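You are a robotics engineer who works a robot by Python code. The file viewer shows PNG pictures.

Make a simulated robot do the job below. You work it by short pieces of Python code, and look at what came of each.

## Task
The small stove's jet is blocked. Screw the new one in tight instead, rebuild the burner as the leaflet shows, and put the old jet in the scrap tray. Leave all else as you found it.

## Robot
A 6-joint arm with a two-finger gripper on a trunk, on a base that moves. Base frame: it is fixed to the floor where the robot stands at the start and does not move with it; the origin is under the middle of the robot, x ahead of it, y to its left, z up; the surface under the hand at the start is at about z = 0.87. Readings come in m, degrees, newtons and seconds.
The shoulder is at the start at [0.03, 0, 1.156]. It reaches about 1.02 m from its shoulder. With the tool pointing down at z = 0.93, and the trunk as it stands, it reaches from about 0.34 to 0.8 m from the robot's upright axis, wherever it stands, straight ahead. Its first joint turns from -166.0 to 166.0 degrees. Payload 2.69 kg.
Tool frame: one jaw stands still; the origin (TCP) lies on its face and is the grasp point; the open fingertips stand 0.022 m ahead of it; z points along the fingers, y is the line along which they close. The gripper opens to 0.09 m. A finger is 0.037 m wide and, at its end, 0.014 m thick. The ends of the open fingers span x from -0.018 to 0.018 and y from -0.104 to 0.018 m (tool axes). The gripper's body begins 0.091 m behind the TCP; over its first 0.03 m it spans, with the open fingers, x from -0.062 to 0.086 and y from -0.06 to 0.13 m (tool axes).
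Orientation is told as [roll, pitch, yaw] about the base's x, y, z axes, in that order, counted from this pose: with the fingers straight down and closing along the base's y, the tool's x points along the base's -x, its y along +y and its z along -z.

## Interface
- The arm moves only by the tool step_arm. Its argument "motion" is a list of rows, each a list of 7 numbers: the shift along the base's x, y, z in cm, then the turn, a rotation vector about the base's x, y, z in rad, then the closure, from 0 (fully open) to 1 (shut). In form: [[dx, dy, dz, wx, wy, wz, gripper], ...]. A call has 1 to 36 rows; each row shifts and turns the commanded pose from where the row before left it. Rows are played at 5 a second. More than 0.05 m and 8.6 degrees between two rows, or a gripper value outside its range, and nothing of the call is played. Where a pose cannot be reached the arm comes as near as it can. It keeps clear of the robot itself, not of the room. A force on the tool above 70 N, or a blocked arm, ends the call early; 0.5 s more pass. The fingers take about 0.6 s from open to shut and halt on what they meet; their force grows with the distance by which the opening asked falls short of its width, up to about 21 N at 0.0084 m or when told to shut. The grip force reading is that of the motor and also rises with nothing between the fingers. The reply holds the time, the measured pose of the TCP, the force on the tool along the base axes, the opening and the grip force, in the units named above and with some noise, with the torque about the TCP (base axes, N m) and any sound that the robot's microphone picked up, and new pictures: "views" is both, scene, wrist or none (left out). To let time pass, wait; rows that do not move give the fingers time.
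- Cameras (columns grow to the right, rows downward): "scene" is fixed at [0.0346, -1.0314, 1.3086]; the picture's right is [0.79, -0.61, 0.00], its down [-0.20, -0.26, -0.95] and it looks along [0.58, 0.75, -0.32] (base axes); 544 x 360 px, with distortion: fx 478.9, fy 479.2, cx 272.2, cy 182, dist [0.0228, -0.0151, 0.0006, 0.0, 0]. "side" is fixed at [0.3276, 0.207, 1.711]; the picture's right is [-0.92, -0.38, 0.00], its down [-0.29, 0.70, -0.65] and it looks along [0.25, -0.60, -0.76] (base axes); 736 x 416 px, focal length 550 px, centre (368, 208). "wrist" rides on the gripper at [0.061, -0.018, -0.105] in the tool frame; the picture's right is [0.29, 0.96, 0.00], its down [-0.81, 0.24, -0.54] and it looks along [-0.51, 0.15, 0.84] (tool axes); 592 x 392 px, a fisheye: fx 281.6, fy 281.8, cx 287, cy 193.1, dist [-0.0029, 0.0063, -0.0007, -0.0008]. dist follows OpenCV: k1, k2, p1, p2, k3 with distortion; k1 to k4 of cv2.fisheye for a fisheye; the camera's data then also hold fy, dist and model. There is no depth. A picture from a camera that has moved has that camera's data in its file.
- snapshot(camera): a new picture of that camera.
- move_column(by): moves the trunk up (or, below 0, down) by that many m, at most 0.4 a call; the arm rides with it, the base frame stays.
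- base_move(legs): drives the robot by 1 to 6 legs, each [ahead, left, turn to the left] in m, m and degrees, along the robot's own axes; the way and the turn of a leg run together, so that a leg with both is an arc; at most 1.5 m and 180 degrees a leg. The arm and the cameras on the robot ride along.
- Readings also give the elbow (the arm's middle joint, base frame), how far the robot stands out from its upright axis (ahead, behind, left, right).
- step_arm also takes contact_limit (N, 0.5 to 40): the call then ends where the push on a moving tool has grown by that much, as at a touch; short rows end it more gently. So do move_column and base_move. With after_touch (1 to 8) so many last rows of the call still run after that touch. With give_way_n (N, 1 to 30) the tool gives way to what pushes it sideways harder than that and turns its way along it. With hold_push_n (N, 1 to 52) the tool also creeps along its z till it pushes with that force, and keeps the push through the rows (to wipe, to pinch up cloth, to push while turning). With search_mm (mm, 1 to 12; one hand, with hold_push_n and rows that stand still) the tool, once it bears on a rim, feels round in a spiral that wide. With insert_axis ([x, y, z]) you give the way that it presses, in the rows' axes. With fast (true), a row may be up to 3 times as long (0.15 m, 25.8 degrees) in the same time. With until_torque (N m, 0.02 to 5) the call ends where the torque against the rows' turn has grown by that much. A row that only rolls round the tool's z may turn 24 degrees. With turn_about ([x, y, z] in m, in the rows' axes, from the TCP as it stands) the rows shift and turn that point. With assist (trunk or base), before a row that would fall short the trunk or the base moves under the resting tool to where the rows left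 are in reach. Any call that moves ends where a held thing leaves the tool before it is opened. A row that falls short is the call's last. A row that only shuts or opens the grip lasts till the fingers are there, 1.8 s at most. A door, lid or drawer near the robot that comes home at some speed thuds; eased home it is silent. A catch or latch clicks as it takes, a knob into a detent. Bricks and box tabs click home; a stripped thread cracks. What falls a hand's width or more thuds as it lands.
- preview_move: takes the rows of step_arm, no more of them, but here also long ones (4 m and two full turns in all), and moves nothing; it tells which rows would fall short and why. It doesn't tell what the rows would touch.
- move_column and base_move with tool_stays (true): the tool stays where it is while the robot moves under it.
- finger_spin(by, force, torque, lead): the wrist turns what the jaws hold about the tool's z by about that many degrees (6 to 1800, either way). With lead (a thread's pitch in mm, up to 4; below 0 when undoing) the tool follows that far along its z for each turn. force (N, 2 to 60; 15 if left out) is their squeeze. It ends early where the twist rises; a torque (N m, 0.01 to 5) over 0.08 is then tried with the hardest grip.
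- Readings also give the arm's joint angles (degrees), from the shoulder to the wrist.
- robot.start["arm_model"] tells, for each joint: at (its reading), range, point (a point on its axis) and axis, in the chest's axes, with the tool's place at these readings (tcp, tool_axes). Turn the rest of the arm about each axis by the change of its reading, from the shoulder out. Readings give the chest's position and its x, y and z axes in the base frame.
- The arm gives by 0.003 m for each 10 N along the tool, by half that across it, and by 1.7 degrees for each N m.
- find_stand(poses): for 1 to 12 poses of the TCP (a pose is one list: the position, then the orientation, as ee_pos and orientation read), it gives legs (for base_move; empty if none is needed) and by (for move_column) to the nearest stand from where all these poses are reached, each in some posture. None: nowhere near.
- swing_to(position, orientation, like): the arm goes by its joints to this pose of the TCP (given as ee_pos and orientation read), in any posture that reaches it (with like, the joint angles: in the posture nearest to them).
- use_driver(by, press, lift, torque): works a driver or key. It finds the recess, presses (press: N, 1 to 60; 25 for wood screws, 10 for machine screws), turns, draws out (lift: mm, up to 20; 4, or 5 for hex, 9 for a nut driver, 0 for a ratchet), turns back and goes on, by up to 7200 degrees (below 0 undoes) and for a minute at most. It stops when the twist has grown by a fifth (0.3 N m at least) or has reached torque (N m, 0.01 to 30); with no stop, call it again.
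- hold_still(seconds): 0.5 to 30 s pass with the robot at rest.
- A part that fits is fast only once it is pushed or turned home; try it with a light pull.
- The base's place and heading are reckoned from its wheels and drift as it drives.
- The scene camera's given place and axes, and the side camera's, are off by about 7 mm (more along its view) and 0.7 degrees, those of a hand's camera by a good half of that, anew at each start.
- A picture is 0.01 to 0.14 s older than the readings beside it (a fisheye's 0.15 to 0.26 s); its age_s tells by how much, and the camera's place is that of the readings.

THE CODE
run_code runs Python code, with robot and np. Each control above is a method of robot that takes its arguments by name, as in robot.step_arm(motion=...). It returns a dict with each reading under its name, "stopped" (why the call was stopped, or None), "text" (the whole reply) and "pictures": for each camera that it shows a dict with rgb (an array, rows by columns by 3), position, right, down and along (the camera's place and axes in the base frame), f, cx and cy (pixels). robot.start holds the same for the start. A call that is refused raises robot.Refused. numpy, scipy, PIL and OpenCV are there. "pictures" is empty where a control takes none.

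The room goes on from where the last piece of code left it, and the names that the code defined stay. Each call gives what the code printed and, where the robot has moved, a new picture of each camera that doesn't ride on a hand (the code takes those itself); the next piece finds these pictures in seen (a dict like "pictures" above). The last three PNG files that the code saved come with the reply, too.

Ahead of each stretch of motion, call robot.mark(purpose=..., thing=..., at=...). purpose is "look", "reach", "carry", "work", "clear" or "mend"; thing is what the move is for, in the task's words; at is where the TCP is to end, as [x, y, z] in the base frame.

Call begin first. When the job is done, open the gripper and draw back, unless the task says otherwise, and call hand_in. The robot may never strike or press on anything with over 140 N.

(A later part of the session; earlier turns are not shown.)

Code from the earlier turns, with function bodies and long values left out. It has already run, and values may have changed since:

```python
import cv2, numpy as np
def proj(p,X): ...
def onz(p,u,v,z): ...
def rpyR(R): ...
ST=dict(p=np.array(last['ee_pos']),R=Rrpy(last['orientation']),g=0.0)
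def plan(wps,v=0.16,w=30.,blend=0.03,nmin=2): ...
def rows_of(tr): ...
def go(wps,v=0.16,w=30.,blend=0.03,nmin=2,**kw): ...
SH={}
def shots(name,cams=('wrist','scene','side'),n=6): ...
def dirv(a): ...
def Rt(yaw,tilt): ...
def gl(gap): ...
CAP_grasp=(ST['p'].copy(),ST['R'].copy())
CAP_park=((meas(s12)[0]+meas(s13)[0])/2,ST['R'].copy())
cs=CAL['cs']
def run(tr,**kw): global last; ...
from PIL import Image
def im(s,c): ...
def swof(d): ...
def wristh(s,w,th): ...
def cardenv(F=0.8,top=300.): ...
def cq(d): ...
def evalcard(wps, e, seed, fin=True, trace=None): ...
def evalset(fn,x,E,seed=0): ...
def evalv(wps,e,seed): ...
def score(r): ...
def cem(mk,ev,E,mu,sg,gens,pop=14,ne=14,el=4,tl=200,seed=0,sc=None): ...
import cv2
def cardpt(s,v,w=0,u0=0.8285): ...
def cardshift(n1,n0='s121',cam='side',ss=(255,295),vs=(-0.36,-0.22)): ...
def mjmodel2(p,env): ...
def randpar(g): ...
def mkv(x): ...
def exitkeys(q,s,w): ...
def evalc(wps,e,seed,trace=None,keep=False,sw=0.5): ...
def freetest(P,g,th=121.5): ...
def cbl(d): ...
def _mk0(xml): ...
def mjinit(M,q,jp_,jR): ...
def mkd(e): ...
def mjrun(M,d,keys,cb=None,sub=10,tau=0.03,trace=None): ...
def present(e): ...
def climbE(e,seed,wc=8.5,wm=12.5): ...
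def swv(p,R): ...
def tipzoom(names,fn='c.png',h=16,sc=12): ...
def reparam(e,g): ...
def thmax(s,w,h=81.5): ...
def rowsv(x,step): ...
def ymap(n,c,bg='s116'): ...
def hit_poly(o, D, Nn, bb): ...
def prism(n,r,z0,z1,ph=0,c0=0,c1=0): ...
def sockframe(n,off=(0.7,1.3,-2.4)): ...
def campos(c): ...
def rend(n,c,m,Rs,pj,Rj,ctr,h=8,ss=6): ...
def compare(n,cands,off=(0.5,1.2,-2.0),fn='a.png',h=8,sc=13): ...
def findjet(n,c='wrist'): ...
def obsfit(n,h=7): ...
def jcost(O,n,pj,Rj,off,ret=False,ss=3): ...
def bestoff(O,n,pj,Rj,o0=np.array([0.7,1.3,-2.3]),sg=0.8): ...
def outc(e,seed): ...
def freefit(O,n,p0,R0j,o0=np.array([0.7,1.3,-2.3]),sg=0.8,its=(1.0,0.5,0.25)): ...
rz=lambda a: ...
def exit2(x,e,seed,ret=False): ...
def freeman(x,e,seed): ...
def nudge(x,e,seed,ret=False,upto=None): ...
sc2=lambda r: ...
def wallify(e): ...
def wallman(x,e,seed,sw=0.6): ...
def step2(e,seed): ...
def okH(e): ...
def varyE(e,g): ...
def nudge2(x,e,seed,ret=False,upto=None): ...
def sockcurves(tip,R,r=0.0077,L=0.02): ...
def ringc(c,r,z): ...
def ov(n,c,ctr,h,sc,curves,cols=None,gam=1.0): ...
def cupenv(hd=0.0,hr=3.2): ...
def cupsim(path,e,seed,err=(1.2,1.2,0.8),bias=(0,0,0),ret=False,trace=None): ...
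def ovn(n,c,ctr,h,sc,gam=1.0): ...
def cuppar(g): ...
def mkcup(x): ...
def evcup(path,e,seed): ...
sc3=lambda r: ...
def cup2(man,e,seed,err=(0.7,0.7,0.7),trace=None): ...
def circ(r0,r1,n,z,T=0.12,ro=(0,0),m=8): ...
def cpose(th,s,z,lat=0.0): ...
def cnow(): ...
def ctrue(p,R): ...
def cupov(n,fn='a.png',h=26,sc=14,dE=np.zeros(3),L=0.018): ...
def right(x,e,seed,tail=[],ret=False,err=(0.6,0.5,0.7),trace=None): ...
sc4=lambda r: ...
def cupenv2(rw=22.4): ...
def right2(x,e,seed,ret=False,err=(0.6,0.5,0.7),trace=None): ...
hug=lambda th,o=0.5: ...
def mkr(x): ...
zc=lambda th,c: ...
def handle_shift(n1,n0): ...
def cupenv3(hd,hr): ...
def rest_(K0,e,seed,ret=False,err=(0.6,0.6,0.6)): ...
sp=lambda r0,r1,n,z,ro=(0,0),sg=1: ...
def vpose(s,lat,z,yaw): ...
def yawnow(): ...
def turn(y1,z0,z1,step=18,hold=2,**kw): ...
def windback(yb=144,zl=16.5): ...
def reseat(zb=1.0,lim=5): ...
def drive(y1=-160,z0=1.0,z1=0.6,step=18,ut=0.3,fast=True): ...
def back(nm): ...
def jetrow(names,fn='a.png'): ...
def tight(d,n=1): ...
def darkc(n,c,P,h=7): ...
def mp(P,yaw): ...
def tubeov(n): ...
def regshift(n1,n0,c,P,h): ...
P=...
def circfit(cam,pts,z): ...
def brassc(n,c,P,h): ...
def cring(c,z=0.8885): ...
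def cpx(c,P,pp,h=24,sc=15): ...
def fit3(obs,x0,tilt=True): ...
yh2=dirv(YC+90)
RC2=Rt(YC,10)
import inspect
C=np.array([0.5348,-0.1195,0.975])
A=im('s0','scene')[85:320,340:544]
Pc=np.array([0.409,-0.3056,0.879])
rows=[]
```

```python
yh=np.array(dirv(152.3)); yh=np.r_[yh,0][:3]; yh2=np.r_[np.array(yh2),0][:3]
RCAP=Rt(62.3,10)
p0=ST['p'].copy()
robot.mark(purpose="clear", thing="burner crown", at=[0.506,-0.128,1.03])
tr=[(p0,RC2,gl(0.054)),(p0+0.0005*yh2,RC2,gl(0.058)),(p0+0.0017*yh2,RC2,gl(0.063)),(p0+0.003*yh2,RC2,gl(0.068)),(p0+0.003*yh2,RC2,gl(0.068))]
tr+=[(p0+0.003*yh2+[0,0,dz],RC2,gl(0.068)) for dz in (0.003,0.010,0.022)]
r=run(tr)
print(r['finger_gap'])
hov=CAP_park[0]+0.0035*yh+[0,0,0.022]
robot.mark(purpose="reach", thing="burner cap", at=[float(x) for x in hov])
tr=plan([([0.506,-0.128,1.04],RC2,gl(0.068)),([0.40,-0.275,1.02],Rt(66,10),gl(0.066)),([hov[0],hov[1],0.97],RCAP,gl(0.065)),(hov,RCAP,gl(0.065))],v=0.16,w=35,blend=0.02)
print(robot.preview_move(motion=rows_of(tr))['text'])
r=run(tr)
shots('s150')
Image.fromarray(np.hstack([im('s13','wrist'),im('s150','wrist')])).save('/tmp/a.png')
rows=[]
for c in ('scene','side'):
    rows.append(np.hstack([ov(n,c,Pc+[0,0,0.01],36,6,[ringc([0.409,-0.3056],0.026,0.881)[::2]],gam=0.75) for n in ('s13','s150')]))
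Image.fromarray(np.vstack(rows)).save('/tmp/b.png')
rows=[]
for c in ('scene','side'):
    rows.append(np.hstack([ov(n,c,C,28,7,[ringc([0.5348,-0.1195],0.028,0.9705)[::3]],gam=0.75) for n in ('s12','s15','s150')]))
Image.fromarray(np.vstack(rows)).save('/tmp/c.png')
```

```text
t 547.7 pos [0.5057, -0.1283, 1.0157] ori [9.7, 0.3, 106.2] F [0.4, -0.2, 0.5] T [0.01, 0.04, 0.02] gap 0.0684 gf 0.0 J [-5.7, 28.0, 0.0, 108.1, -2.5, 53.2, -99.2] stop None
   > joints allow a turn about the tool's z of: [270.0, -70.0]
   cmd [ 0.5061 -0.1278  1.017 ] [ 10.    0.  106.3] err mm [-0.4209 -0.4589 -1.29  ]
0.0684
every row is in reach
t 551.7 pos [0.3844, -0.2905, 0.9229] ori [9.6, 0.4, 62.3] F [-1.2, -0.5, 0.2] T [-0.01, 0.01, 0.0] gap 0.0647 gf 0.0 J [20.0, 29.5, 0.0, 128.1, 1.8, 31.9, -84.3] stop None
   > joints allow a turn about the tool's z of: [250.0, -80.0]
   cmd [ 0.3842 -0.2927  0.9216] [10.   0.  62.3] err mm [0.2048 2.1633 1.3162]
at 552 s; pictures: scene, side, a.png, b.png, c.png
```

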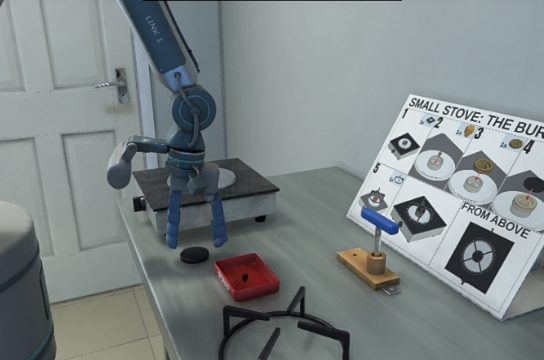

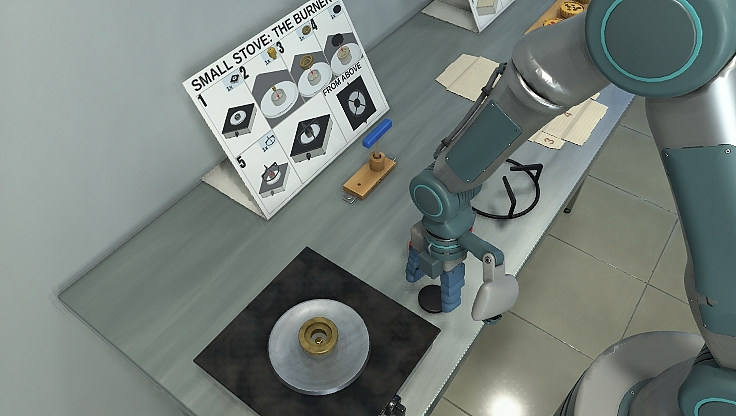

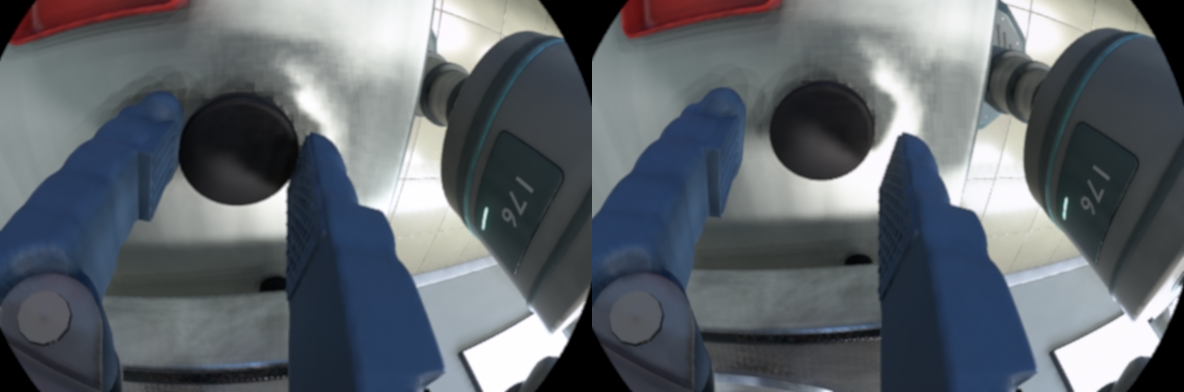

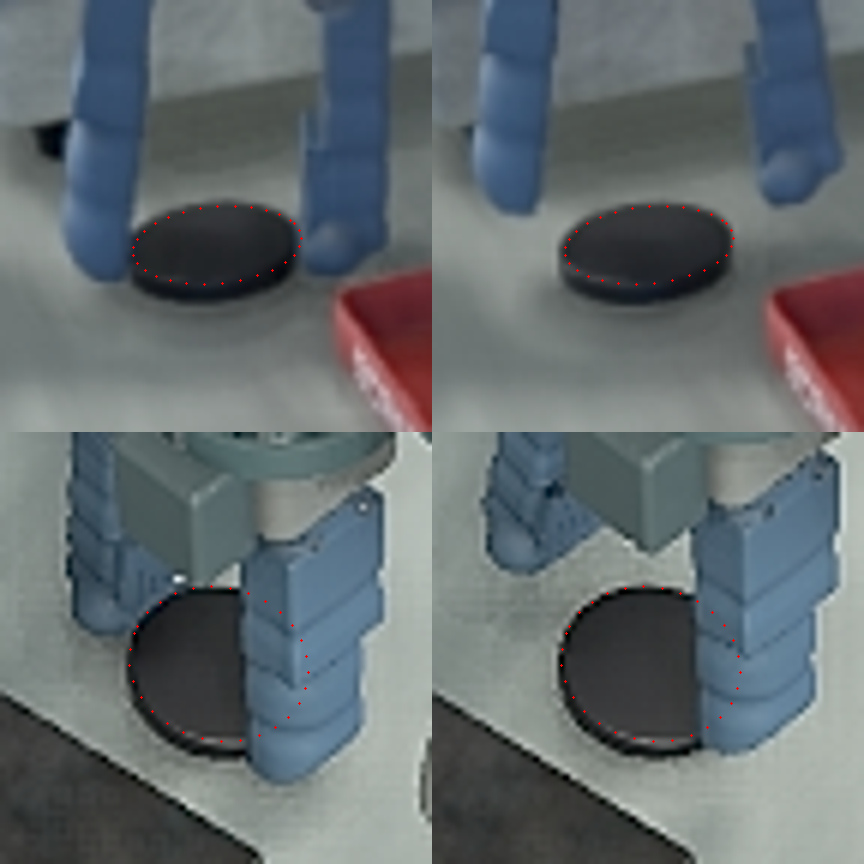

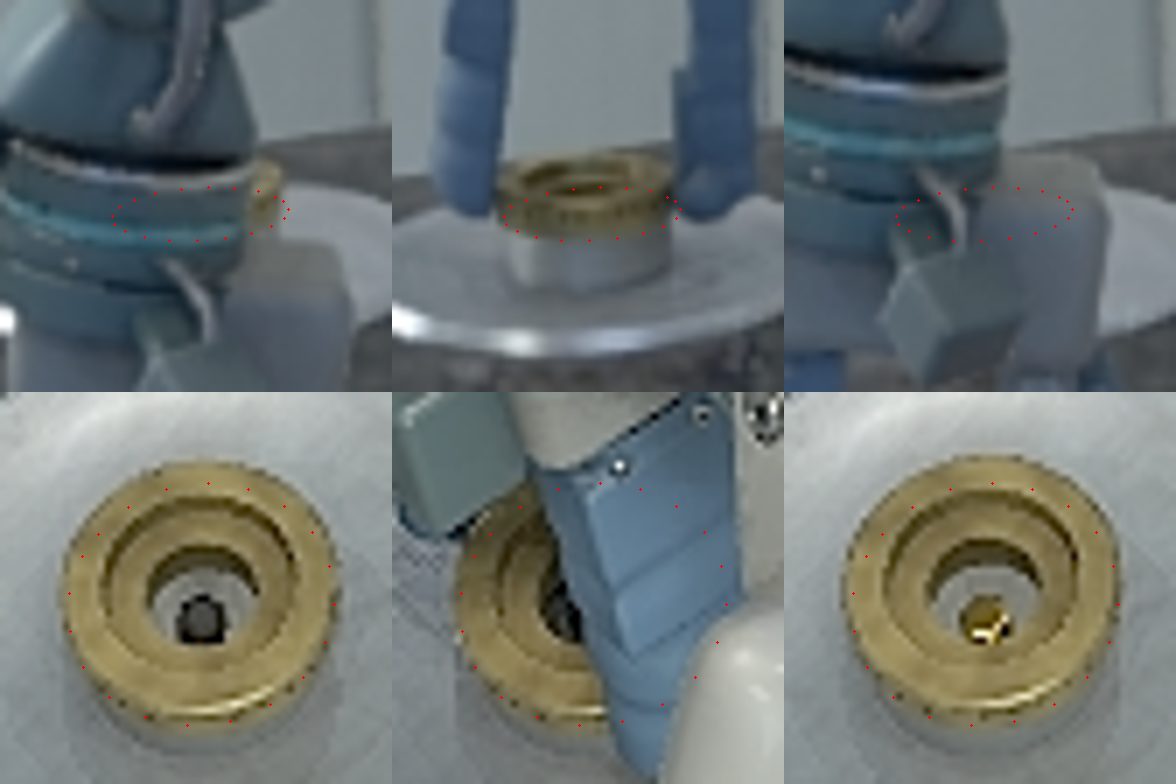

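```python
print(regshift('s150','s12','side',C,20), regshift('s150','s13','side',C,20))
def crop(n,c,P,h,sc,gam=1.):
    return ov(n,c,P,h,sc,[],gam=gam)
def brassmask(n,c,P,h,sc):
    A=crop(n,c,P,h,sc).astype(float); return (A[...,0]+A[...,1])/2-A[...,2]
for n in ('s12','s13','s150'):
    M=brassmask(n,'side',C,28,10); M=cv2.GaussianBlur(M,(0,0),2)
    b=(M>25).astype(np.uint8); cn=max(cv2.findContours(b,cv2.RETR_EXTERNAL,cv2.CHAIN_APPROX_NONE)[0],key=len)
    print(n,cv2.fitEllipse(cn),cv2.boundingRect(cn))
A=crop('s12','side',C,24,12);B=crop('s150','side',C,24,12)
Image.fromarray(np.hstack([A,B,np.clip(128+2*(B.astype(int)-A),0,255).astype(np.uint8)])).save('/tmp/a.png')
```

```text
(array([-0.21, -0.8 ], dtype=float32), 0.93) (array([-0.22, -0.83], dtype=float32), 0.93)
s12 ((286.1282043457031, 290.70458984375), (382.1031494140625, 390.79669189453125), 59.06537628173828) (89, 99, 390, 387)
s13 ((285.91021728515625, 290.535888671875), (381.1448974609375, 390.5785217285156), 56.94903564453125) (90, 99, 388, 386)
s150 ((284.2160339355469, 282.90972900390625), (381.8377685546875, 390.15020751953125), 58.18088150024414) (88, 90, 389, 387)
at 552 s; pictures: a.png
```

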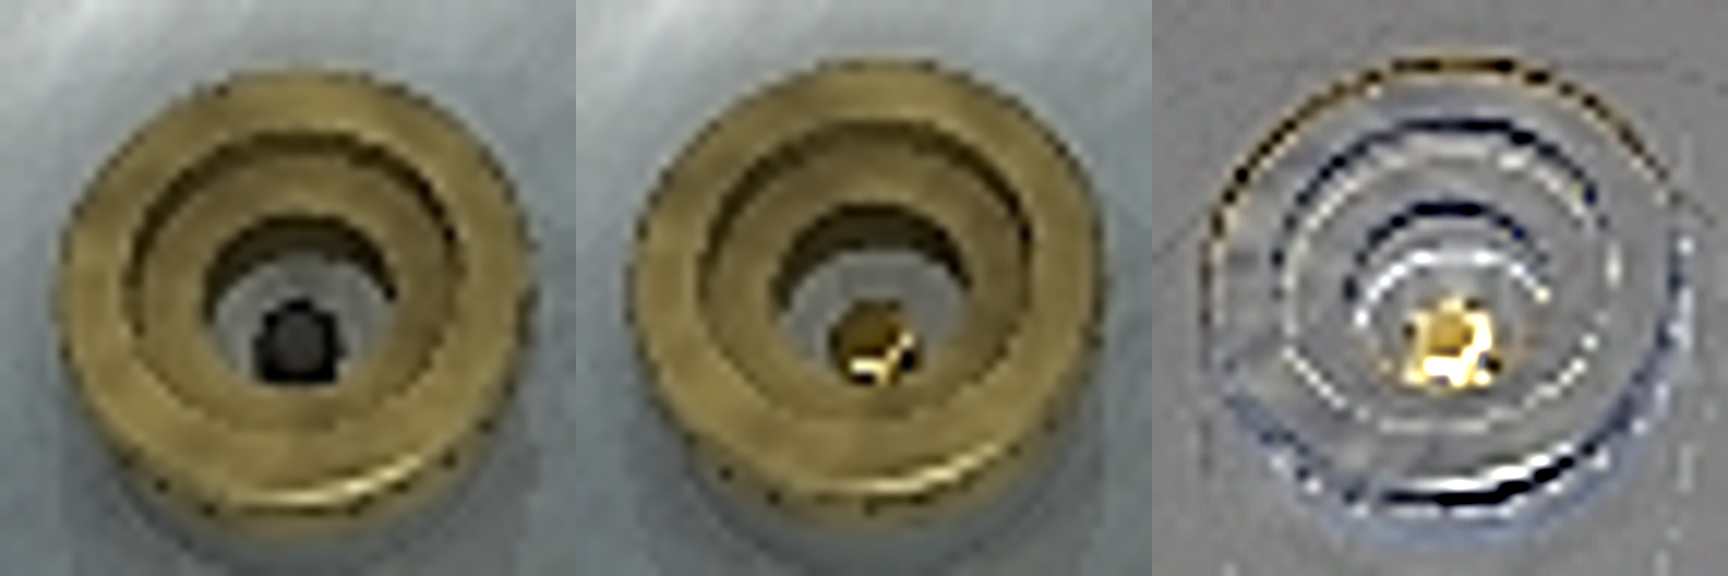

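```python
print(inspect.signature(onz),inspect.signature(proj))
def darkblob(n,seed,thr=70):
    A=im(n,'wrist').astype(np.float32).mean(2); A=cv2.resize(A,None,fx=4,fy=4,interpolation=cv2.INTER_CUBIC)
    b=(A<thr).astype(np.uint8); k,lab=cv2.connectedComponents(b); m=(lab==lab[seed[1]*4,seed[0]*4]).astype(np.uint8)
    cn=max(cv2.findContours(m,cv2.RETR_EXTERNAL,cv2.CHAIN_APPROX_NONE)[0],key=len)[:,0,:]
    return (cn+0.5)/4-0.5
cn=darkblob('s150',(230,130),95)
def fitc(P):
    A=np.c_[2*P[:,0],2*P[:,1],np.ones(len(P))]; s=np.linalg.lstsq(A,(P[:,:2]**2).sum(1),rcond=None)[0]; return s[:2],np.sqrt(s[2]+s[0]**2+s[1]**2)
P=np.array([np.ravel(onz(SH['s150']['wrist'],q,0.881)) for q in cn[::6]]); print('s150',fitc(P), SH['s150']['wrist']['position'])
# s13: upper and lower arcs only
def arcs(n,c0,rad):
    A=cv2.GaussianBlur(im(n,'wrist').astype(np.float32).mean(2),(0,0),0.8); out=[]
    for a in np.r_[np.arange(40,141,5),np.arange(225,320,5)]:
        d=np.array([np.cos(np.radians(a)),np.sin(np.radians(a))]); rs=np.arange(rad-10,rad+10,0.25)
        v=cv2.remap(A,(c0[0]+rs*d[0]).astype(np.float32)[None],(c0[1]+rs*d[1]).astype(np.float32)[None],cv2.INTER_LINEAR)[0]
        i=np.argmax(np.gradient(v)); out.append(np.array(c0)+rs[i]*d)
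    return np.array(out)
for n,c0,rad in (('s13',(238,149),57),('s150',(230,130),50)):
    P=np.array([np.ravel(onz(SH[n]['wrist'],q,0.881)) for q in arcs(n,c0,rad)]); c,rr=fitc(P)
    print(n,c,rr,'cam',SH[n]['wrist']['position'],'ee',SH[n]['r']['ee_pos'],SH[n]['r']['orientation'], 'c-cam',c-SH[n]['wrist']['position'][:2])
```

```text
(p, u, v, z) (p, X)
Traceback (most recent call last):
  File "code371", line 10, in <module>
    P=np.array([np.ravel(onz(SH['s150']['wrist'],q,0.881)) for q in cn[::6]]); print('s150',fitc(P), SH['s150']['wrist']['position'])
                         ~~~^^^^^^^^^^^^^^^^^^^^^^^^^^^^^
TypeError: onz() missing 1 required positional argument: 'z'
at 552 s; pictures: none, as the robot has not moved
```

```python
def arcs(n,c0,rad):
    A=cv2.GaussianBlur(im(n,'wrist').astype(np.float32).mean(2),(0,0),0.8); out=[]
    for a in np.r_[np.arange(40,141,5),np.arange(225,320,5)]:
        d=np.array([np.cos(np.radians(a)),np.sin(np.radians(a))]); rs=np.arange(rad-10,rad+10,0.25)
        v=cv2.remap(A,(c0[0]+rs*d[0]).astype(np.float32)[None],(c0[1]+rs*d[1]).astype(np.float32)[None],cv2.INTER_LINEAR)[0]
        i=np.argmax(np.gradient(v)); out.append(np.array(c0)+rs[i]*d)
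    return np.array(out)
for n,c0,rad in (('s13',(238,149),57),('s150',(230,130),50)):
    P=np.array([np.ravel(onz(SH[n]['wrist'],q[0],q[1],0.881)) for q in arcs(n,c0,rad)]); c,rr=fitc(P)
    print(n,c,rr,'cam',SH[n]['wrist']['position'],'ee',SH[n]['r']['ee_pos'],SH[n]['r']['orientation'], 'c-cam',c-SH[n]['wrist']['position'][:2])
```

```text
s13 [ 0.4053 -0.3074] 0.030122175597933308 cam [ 0.3913 -0.3666  1.001 ] ee [0.3876, -0.2946, 0.8987] [10.1, 0.1, 62.3] c-cam [0.014  0.0592]
s150 [ 0.4064 -0.3066] 0.0292153802529949 cam [ 0.3877 -0.3621  1.0231] ee [0.3844, -0.2905, 0.9229] [9.6, 0.4, 62.3] c-cam [0.0187 0.0555]
at 552 s; pictures: none, as the robot has not moved
```

```python
xh=np.r_[np.array(dirv(62.3)),0][:3]
pa=ST['p']-0.002*yh-0.0008*xh; pa[2]=0.8992
robot.mark(purpose="reach", thing="burner cap", at=[float(x) for x in pa-0.003*yh])
r=go([(pa,RCAP,gl(0.063))],v=0.03,contact_limit=5)
shots('s151')
for n,c0,rad in (('s151',(232,148),57),):
    P=np.array([np.ravel(onz(SH[n]['wrist'],q[0],q[1],0.881)) for q in arcs(n,c0,rad)]); c,rr=fitc(P)
    print(n,c,rr,'cam',SH[n]['wrist']['position'],'ee',SH[n]['r']['ee_pos'],SH[n]['r']['orientation'], 'c-cam',c-SH[n]['wrist']['position'][:2])
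Image.fromarray(np.hstack([im('s13','wrist'),im('s151','wrist')])).save('/tmp/a.png')
rows=[]
for c in ('scene','side'):
    rows.append(np.hstack([ov(n,c,Pc+[0,0,0.01],36,6,[ringc([0.409,-0.3056],0.026,0.881)[::2]],gam=0.75) for n in ('s13','s151')]))
Image.fromarray(np.vstack(rows)).save('/tmp/b.png')
```

```text
t 553.3 pos [0.3848, -0.2925, 0.8999] ori [9.9, 0.2, 62.5] F [0.5, 0.6, -0.5] T [0.02, 0.01, 0.0] gap 0.0632 gf 0.1 J [20.3, 32.9, 0.0, 127.7, 2.0, 29.2, -84.8] stop None
   > joints allow a turn about the tool's z of: [250.0, -80.0]
   cmd [ 0.3856 -0.2943  0.8992] [10.   0.  62.3] err mm [-0.7941  1.8013  0.7   ]
s151 [ 0.4055 -0.3091] 0.029471016094290536 cam [ 0.3879 -0.3651  1.0001] ee [0.3848, -0.2925, 0.8999] [9.9, 0.2, 62.5] c-cam [0.0176 0.056 ]
at 553 s; pictures: scene, side, a.png, b.png
```

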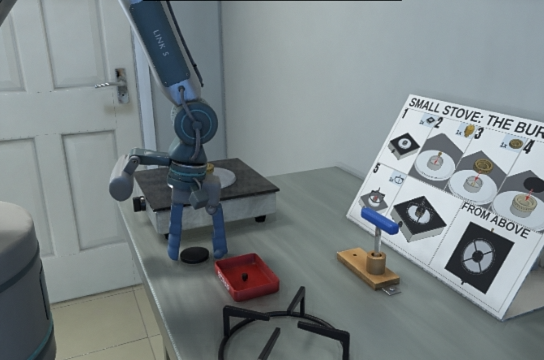

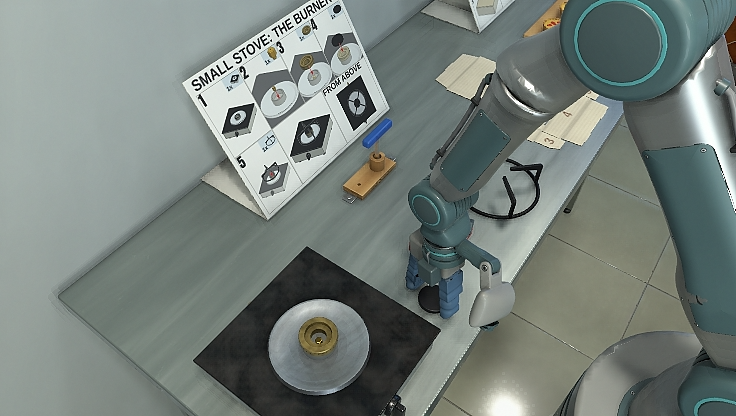

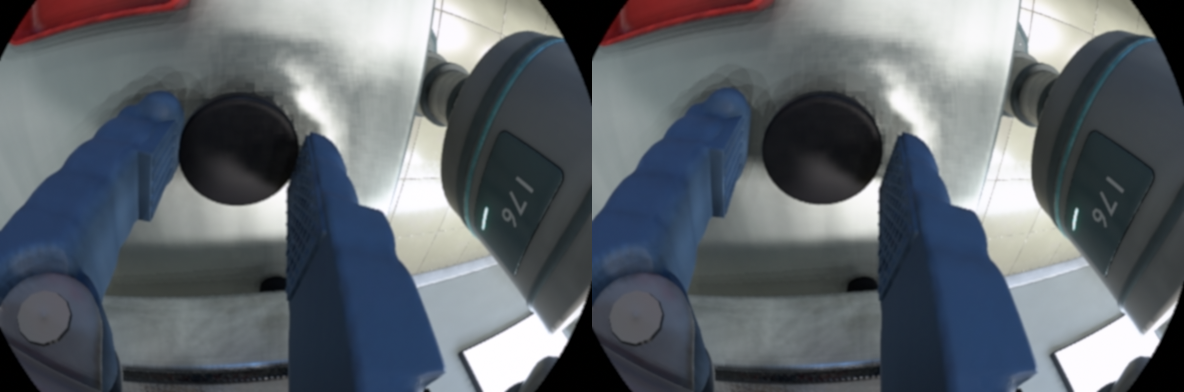

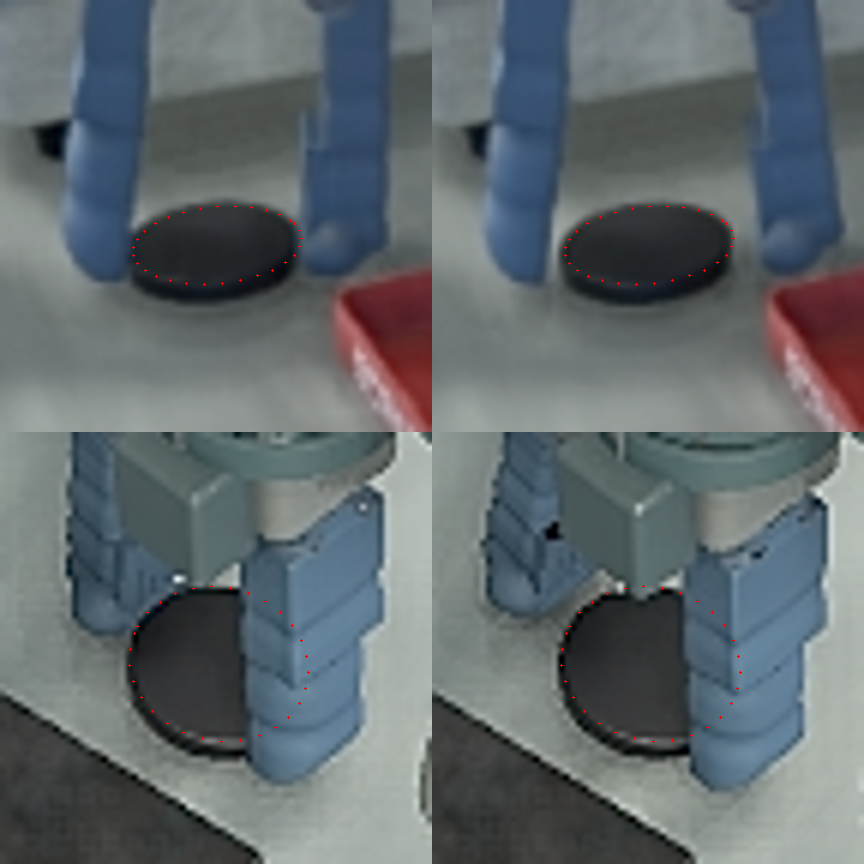

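```python
print(SH['s13']['r']['finger_force'],SH['s11']['r']['finger_force'])
p0=ST['p'].copy(); GC=gl(0.047)
dz=np.array([0,0,-0.0005])
tr=[(p0-0.0015*yh+dz,RCAP,gl(0.060)),(p0-0.003*yh+dz,RCAP,gl(0.056)),(p0-0.0035*yh+dz,RCAP,gl(0.052)),(p0-0.0035*yh+dz,RCAP,GC),(p0-0.0035*yh+dz,RCAP,GC),(p0-0.0035*yh+dz,RCAP,GC)]
r=run(tr)
shots('s152')
Image.fromarray(np.hstack([im('s13','wrist'),im('s152','wrist')])).save('/tmp/a.png')
rows=[]
for c in ('scene','side'):
    rows.append(np.hstack([ov(n,c,Pc+[0,0,0.01],36,6,[ringc([0.409,-0.3056],0.026,0.881)[::2]],gam=0.75) for n in ('s13','s152')]))
Image.fromarray(np.vstack(rows)).save('/tmp/b.png')
```

```text
11.8 11.5
t 555.0 pos [0.3901, -0.2952, 0.8997] ori [9.8, 0.3, 62.5] F [0.7, 0.8, 0.4] T [-0.03, -0.05, 0.04] gap 0.0516 gf 11.2 J [20.3, 33.2, 0.0, 126.8, 1.9, 29.6, -84.8] stop None
   > mean force: [0.01, 0.34, 0.81]
   > joints allow a turn about the tool's z of: [250.0, -80.0]
   cmd [ 0.3887 -0.2959  0.8987] [10.   0.  62.3] err mm [1.407  0.7283 1.    ]
at 555 s; pictures: scene, side, a.png, b.png
```

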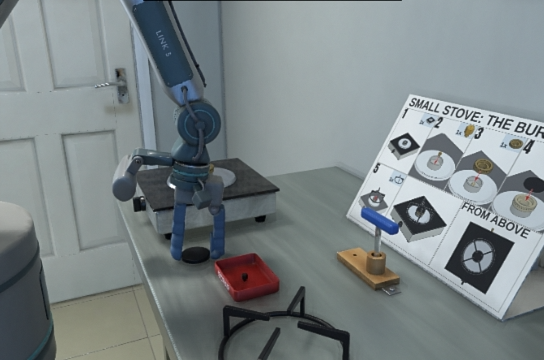

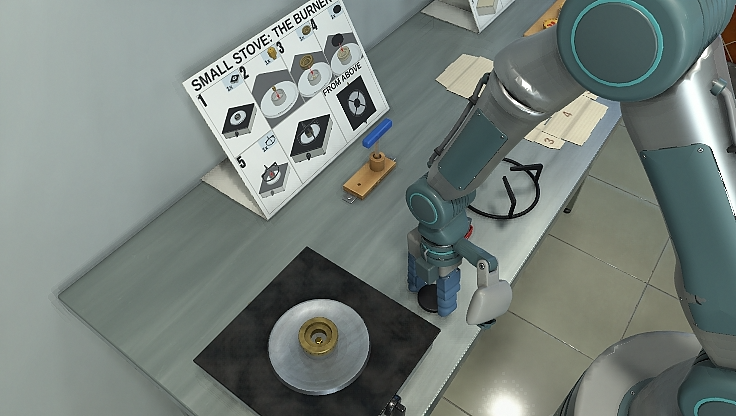

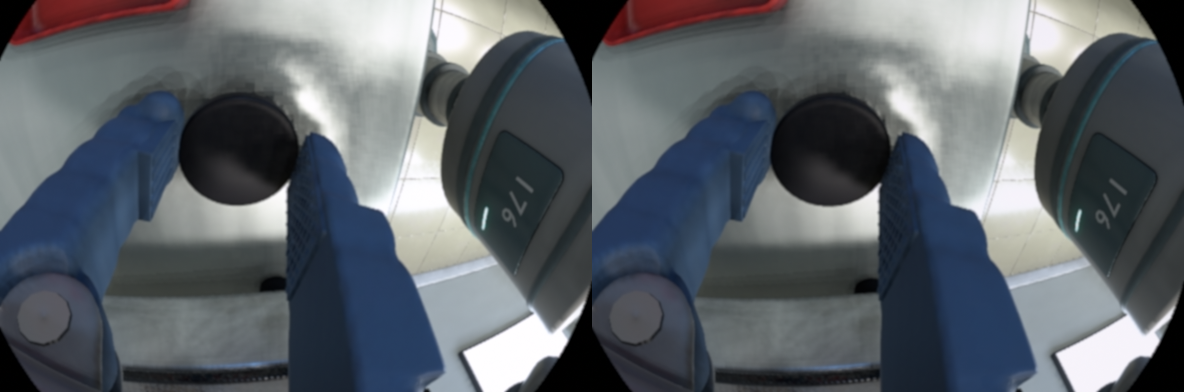

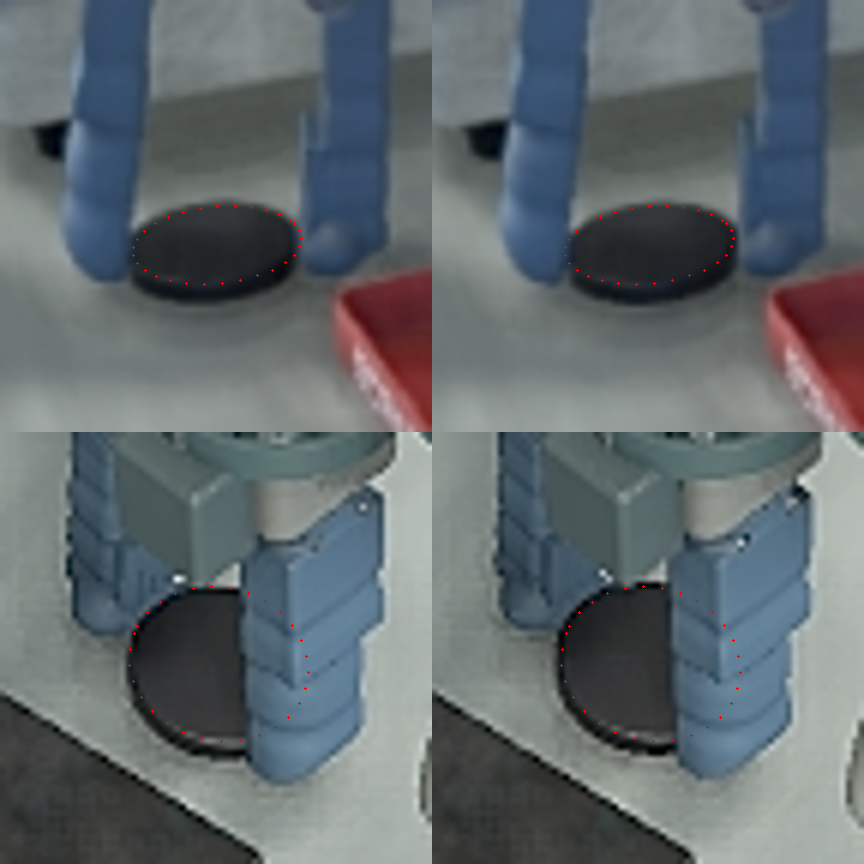

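```python
p0=ST['p'].copy()
tgt=np.array([0.5132,-0.1088,1.0313])
robot.mark(purpose="carry", thing="burner cap onto the crown", at=[0.5132,-0.1088,1.006])
tr=plan([([p0[0],p0[1],1.01],RCAP,GC),([0.43,-0.23,1.045],RCAP,GC),([tgt[0],tgt[1],1.048],RCAP,GC),(tgt,RCAP,GC)],v=0.13,w=35,blend=0.02)
print(robot.preview_move(motion=rows_of(tr))['text'])
r=run(tr)
shots('s153')
Image.fromarray(np.hstack([im('s11','wrist'),im('s153','wrist')])).save('/tmp/a.png')
rows=[]
for c in ('scene','side'):
    rows.append(np.hstack([ov(n,c,C+[0,0,0.015],32,6,[ringc([0.5348,-0.1195],0.028,0.9705)[::3]],gam=0.75) for n in ('s10','s11','s153')]))
Image.fromarray(np.vstack(rows)).save('/tmp/b.png')
for c in ('scene','side'):
    print(c,'crown',regshift('s153','s11',c,np.array([0.5348,-0.1195,0.972]),12 if c=='scene' else 18),'finger',regshift('s153','s11',c,tgt,12))
```

```text
every row is in reach
t 560.0 pos [0.5118, -0.1103, 1.0299] ori [10.0, 0.3, 62.5] F [0.0, 0.6, -1.8] T [0.02, 0.02, 0.0] gap 0.0516 gf 12.2 J [-4.3, 27.2, 0.0, 107.0, 6.1, 54.5, -62.3] stop None
   > joints allow a turn about the tool's z of: [230.0, -110.0]
   cmd [ 0.5132 -0.1088  1.0313] [10.   0.  62.3] err mm [-1.4 -1.5 -1.4]
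scene crown (array([0.37, 0.24], dtype=float32), 0.947) finger (array([-0.01,  0.45], dtype=float32), 0.97)
side crown (array([ 2.  , -1.02], dtype=float32), 0.991) finger (array([ 2.07, -0.88], dtype=float32), 0.995)
at 560 s; pictures: scene, side, a.png, b.png
```

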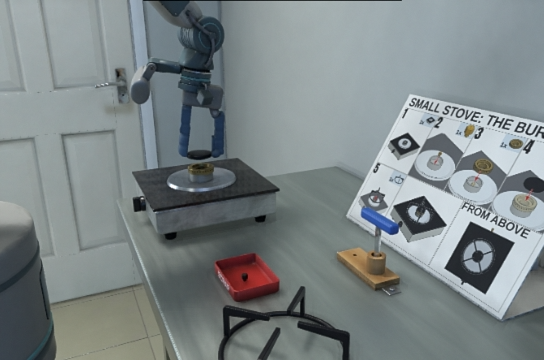

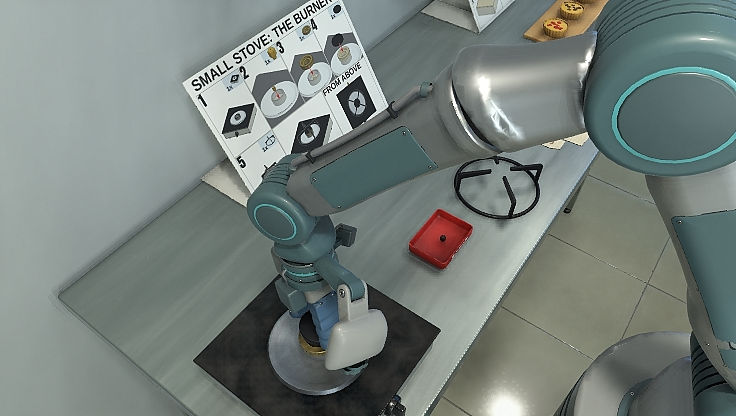

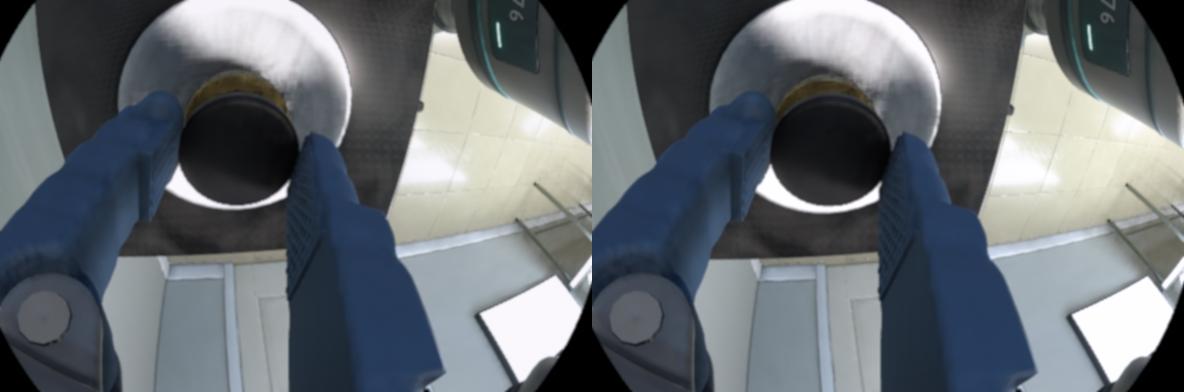

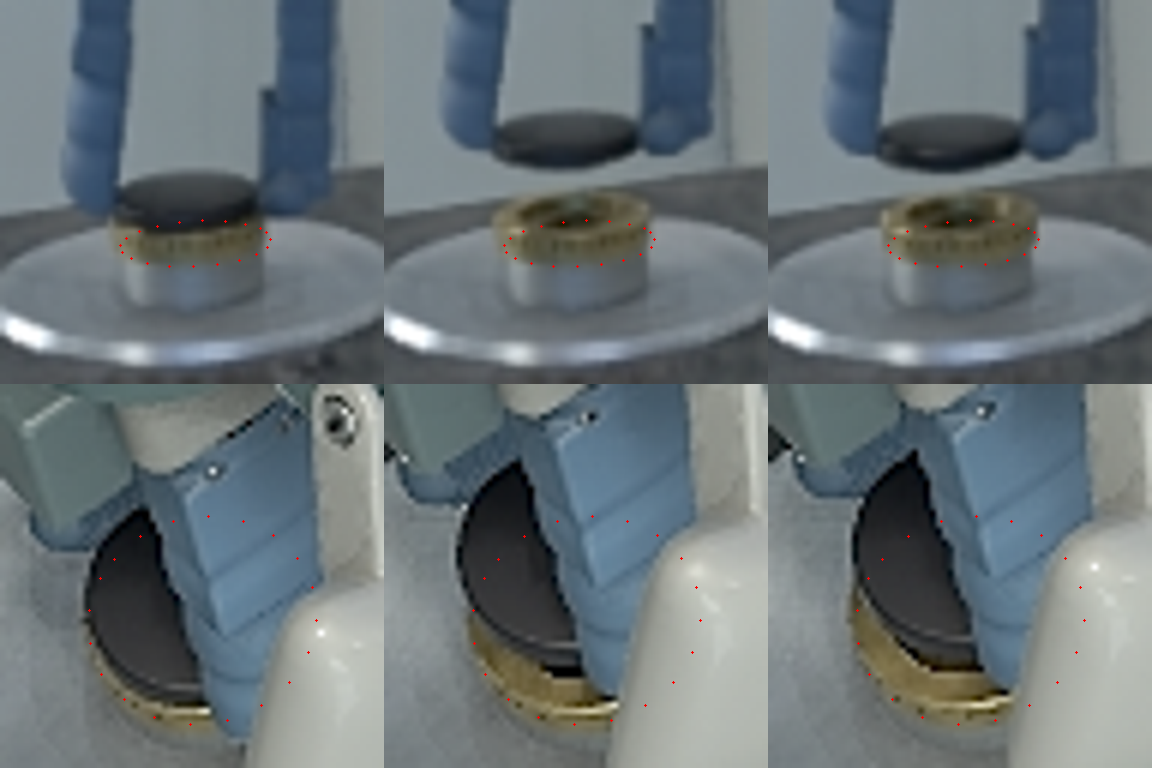

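```python
def jac(c,P):
    return np.array([(np.ravel(proj(cs[c],P+d*1e-3))-np.ravel(proj(cs[c],P))) for d in np.eye(3)]).T
Pq=np.array([0.5348,-0.1195,1.01])
J=np.vstack([jac('scene',Pq),jac('side',Pq)])
print('cap shift mm',np.linalg.lstsq(J,np.array([-0.01,0.45,2.03,-0.95]),rcond=None)[0])
def reg(n1,n0,c,x0,x1,y0,y1):
    f=lambda n: cv2.GaussianBlur(SH[n][c]['rgb'].astype(np.float32).mean(2),(0,0),0.7)[y0:y1,x0:x1]
    W=np.eye(2,3,dtype=np.float32); cc,W=cv2.findTransformECC(f(n0),f(n1),W,cv2.MOTION_TRANSLATION,(3,100,1e-6),None,1); return np.round(W[:,2],2),round(cc,3)
px=np.ravel(proj(cs['scene'],np.array([0.5348,-0.1195,0.978]))); print(px)
x,y=int(px[0]),int(px[1])
print('crown scene',reg('s153','s11','scene',x-16,x+17,y-6,y+4))
print('cap scene',reg('s153','s11','scene',x-16,x+17,y-21,y-7))
J2=np.vstack([jac('scene',C),jac('side',C)])
a=reg('s153','s11','scene',x-16,x+17,y-6,y+4)[0]
print('crown shift mm',np.linalg.lstsq(J2,np.r_[a,-0.21,-0.8],rcond=None)[0])
# crown centre from side-view ellipse of top face
def edgepts(n,c,ctr,rad,angs,ch,sign,w=0.003):
    A=SH[n][c]['rgb'].astype(np.float32); A=ch(A); out=[]
    for a in angs:
        d=np.array([np.cos(np.radians(a)),np.sin(np.radians(a)),0]); rs=np.arange(rad-w,rad+w,0.0001)
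        Q=np.array(proj(cs[c],ctr+rs[:,None]*d)); v=cv2.remap(A,Q[:,0].astype(np.float32)[None],Q[:,1].astype(np.float32)[None],cv2.INTER_CUBIC)[0]
        v=np.convolve(v,np.ones(5)/5,'same'); g=sign*np.gradient(v); g[:4]=g[-4:]=-1e9
        out.append(ctr+rs[np.argmax(g)]*d)
    return np.array(out)
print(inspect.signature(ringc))
imgs=[]
for n,cc,zc in (('s10',(0.5348,-0.1195),0.9875),('s11',(0.5348,-0.1195),1.0125),('s153',(0.5348,-0.1195),1.0115)):
    imgs.append(np.vstack([ov(n,c,np.array([0.5348,-0.1195,0.995]),26,10,[ringc(cc,0.026,zc)[::2],ringc(cc,0.028,0.982)[::2]],cols=['red','cyan'],gam=0.6) for c in ('scene','side')]))
Image.fromarray(np.hstack(imgs)).save('/tmp/a.png')
```

```text
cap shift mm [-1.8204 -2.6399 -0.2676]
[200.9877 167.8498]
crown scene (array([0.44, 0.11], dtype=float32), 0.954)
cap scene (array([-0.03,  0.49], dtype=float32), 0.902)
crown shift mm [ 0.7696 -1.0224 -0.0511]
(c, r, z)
at 560 s; pictures: a.png
```

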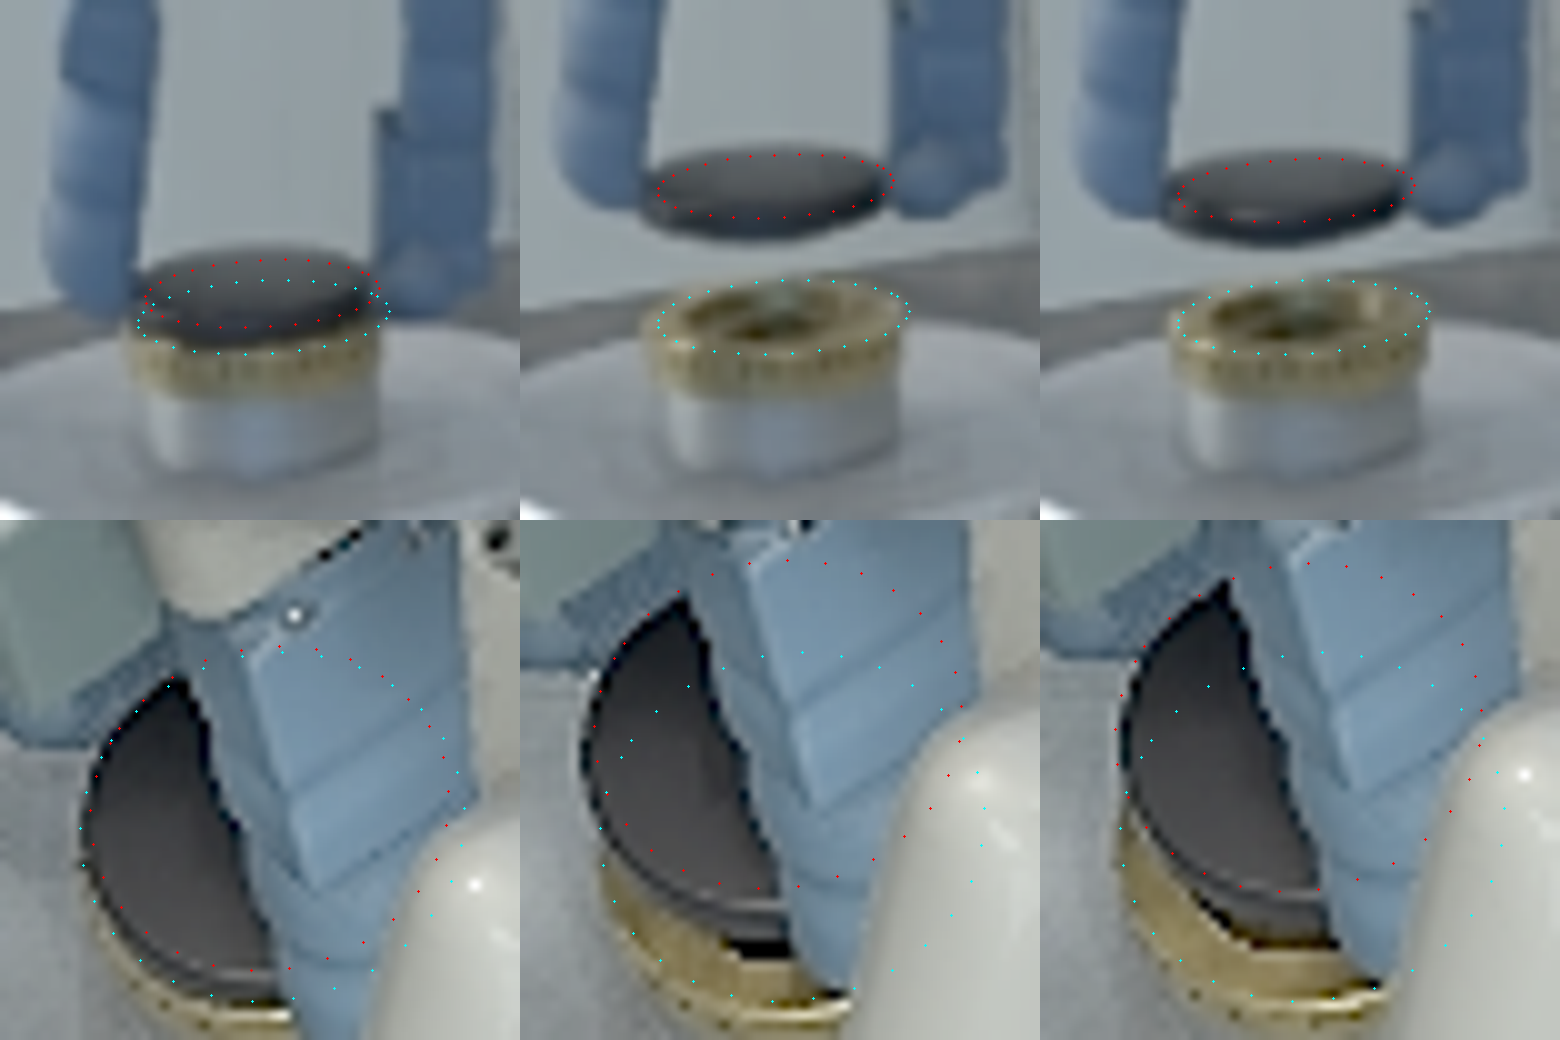

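```python
def regP(n1,n0,c,P0,dP,h,hy=None):
    """shift of a patch about P0 in n0 to n1, starting from a guess dP"""
    hy=hy or h
    a=np.ravel(proj(cs[c],P0)); b=np.ravel(proj(cs[c],P0+dP)); x,y=int(round(a[0])),int(round(a[1]))
    f=lambda n: cv2.GaussianBlur(SH[n][c]['rgb'].astype(np.float32).mean(2),(0,0),0.7)
    T=f(n0)[y-hy:y+hy,x-h:x+h]; W=np.array([[1,0,x-h+b[0]-a[0]],[0,1,y-hy+b[1]-a[1]]],np.float32)
    cc,W=cv2.findTransformECC(T,f(n1),W,cv2.MOTION_TRANSLATION,(3,100,1e-6),None,1)
    return W[:,2]-[x-h,y-hy],cc
def shift3(n1,n0,P0,dP,hs=(22,9),hd=(9,9)):
    a,c1=regP(n1,n0,'scene',P0,dP,*hs); b,c2=regP(n1,n0,'side',P0,dP,*hd)
    J=np.vstack([jac('scene',P0+dP/2),jac('side',P0+dP/2)]); s=np.linalg.lstsq(J,np.r_[a,b],rcond=None)
    return np.round(s[0],2),np.round(J@s[0]-np.r_[a,b],2),round(c1,3),round(c2,3)
PF=np.array([0.5128,-0.1079,1.0063])
print('s11 vs s10',shift3('s11','s10',PF+[0,0,0.01],np.array([0,0,0.025]),hs=(9,12)))
print('s153 vs s10',shift3('s153','s10',PF+[0,0,0.01],np.array([0,0,0.025]),hs=(9,12)))
print(SH['s10']['r']['ee_pos'],SH['s11']['r']['ee_pos'])
```

```text
s11 vs s10 (array([ 1.06,  0.22, 24.09]), array([ 0.69, -0.36,  0.33,  0.36]), 0.995, 0.971)
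s153 vs s10 (array([-0.74, -2.46, 23.92]), array([ 0.53, -0.28,  0.25,  0.28]), 0.996, 0.978)
[0.5124, -0.1076, 1.0069] [0.5131, -0.1069, 1.0309]
at 560 s; pictures: none, as the robot has not moved
```

```python
t1=ST['p']+[0.0015,0.0015,0]; t1[2]=1.015
r=go([(t1,RCAP,GC)],v=0.03)
shots('s154')
print('s154 vs s10',shift3('s154','s10',PF+[0,0,0.01],np.array([0,0,0.008]),hs=(9,12)))
imgs=[]
for n,cc,zc in (('s10',(0.5348,-0.1195),0.9875),('s154',(0.5356,-0.1205),0.9955)):
    imgs.append(np.vstack([ov(n,c,np.array([0.5348,-0.1195,0.99]),26,10,[ringc(cc,0.026,zc)[::2],ringc(cc,0.028,0.982)[::2]],cols=['red','cyan'],gam=0.6) for c in ('scene','side')]))
Image.fromarray(np.hstack(imgs)).save('/tmp/a.png')
Image.fromarray(np.hstack([im('s10','wrist'),im('s154','wrist')])).save('/tmp/b.png')
```

```text
t 561.3 pos [0.5123, -0.1057, 1.0154] ori [10.0, 0.3, 62.5] F [0.2, -1.2, -2.3] T [-0.02, 0.06, 0.06] gap 0.0516 gf 11.3 J [-4.7, 28.8, 0.0, 107.1, 6.3, 52.8, -62.2] stop None
   > joints allow a turn about the tool's z of: [230.0, -110.0]
   cmd [ 0.5147 -0.1073  1.015 ] [10.   0.  62.3] err mm [-2.4  1.6  0.4]
s154 vs s10 (array([0.72, 0.77, 9.09]), array([ 0.27, -0.14,  0.13,  0.14]), 0.996, 0.993)
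at 561 s; pictures: scene, side, a.png, b.png
```

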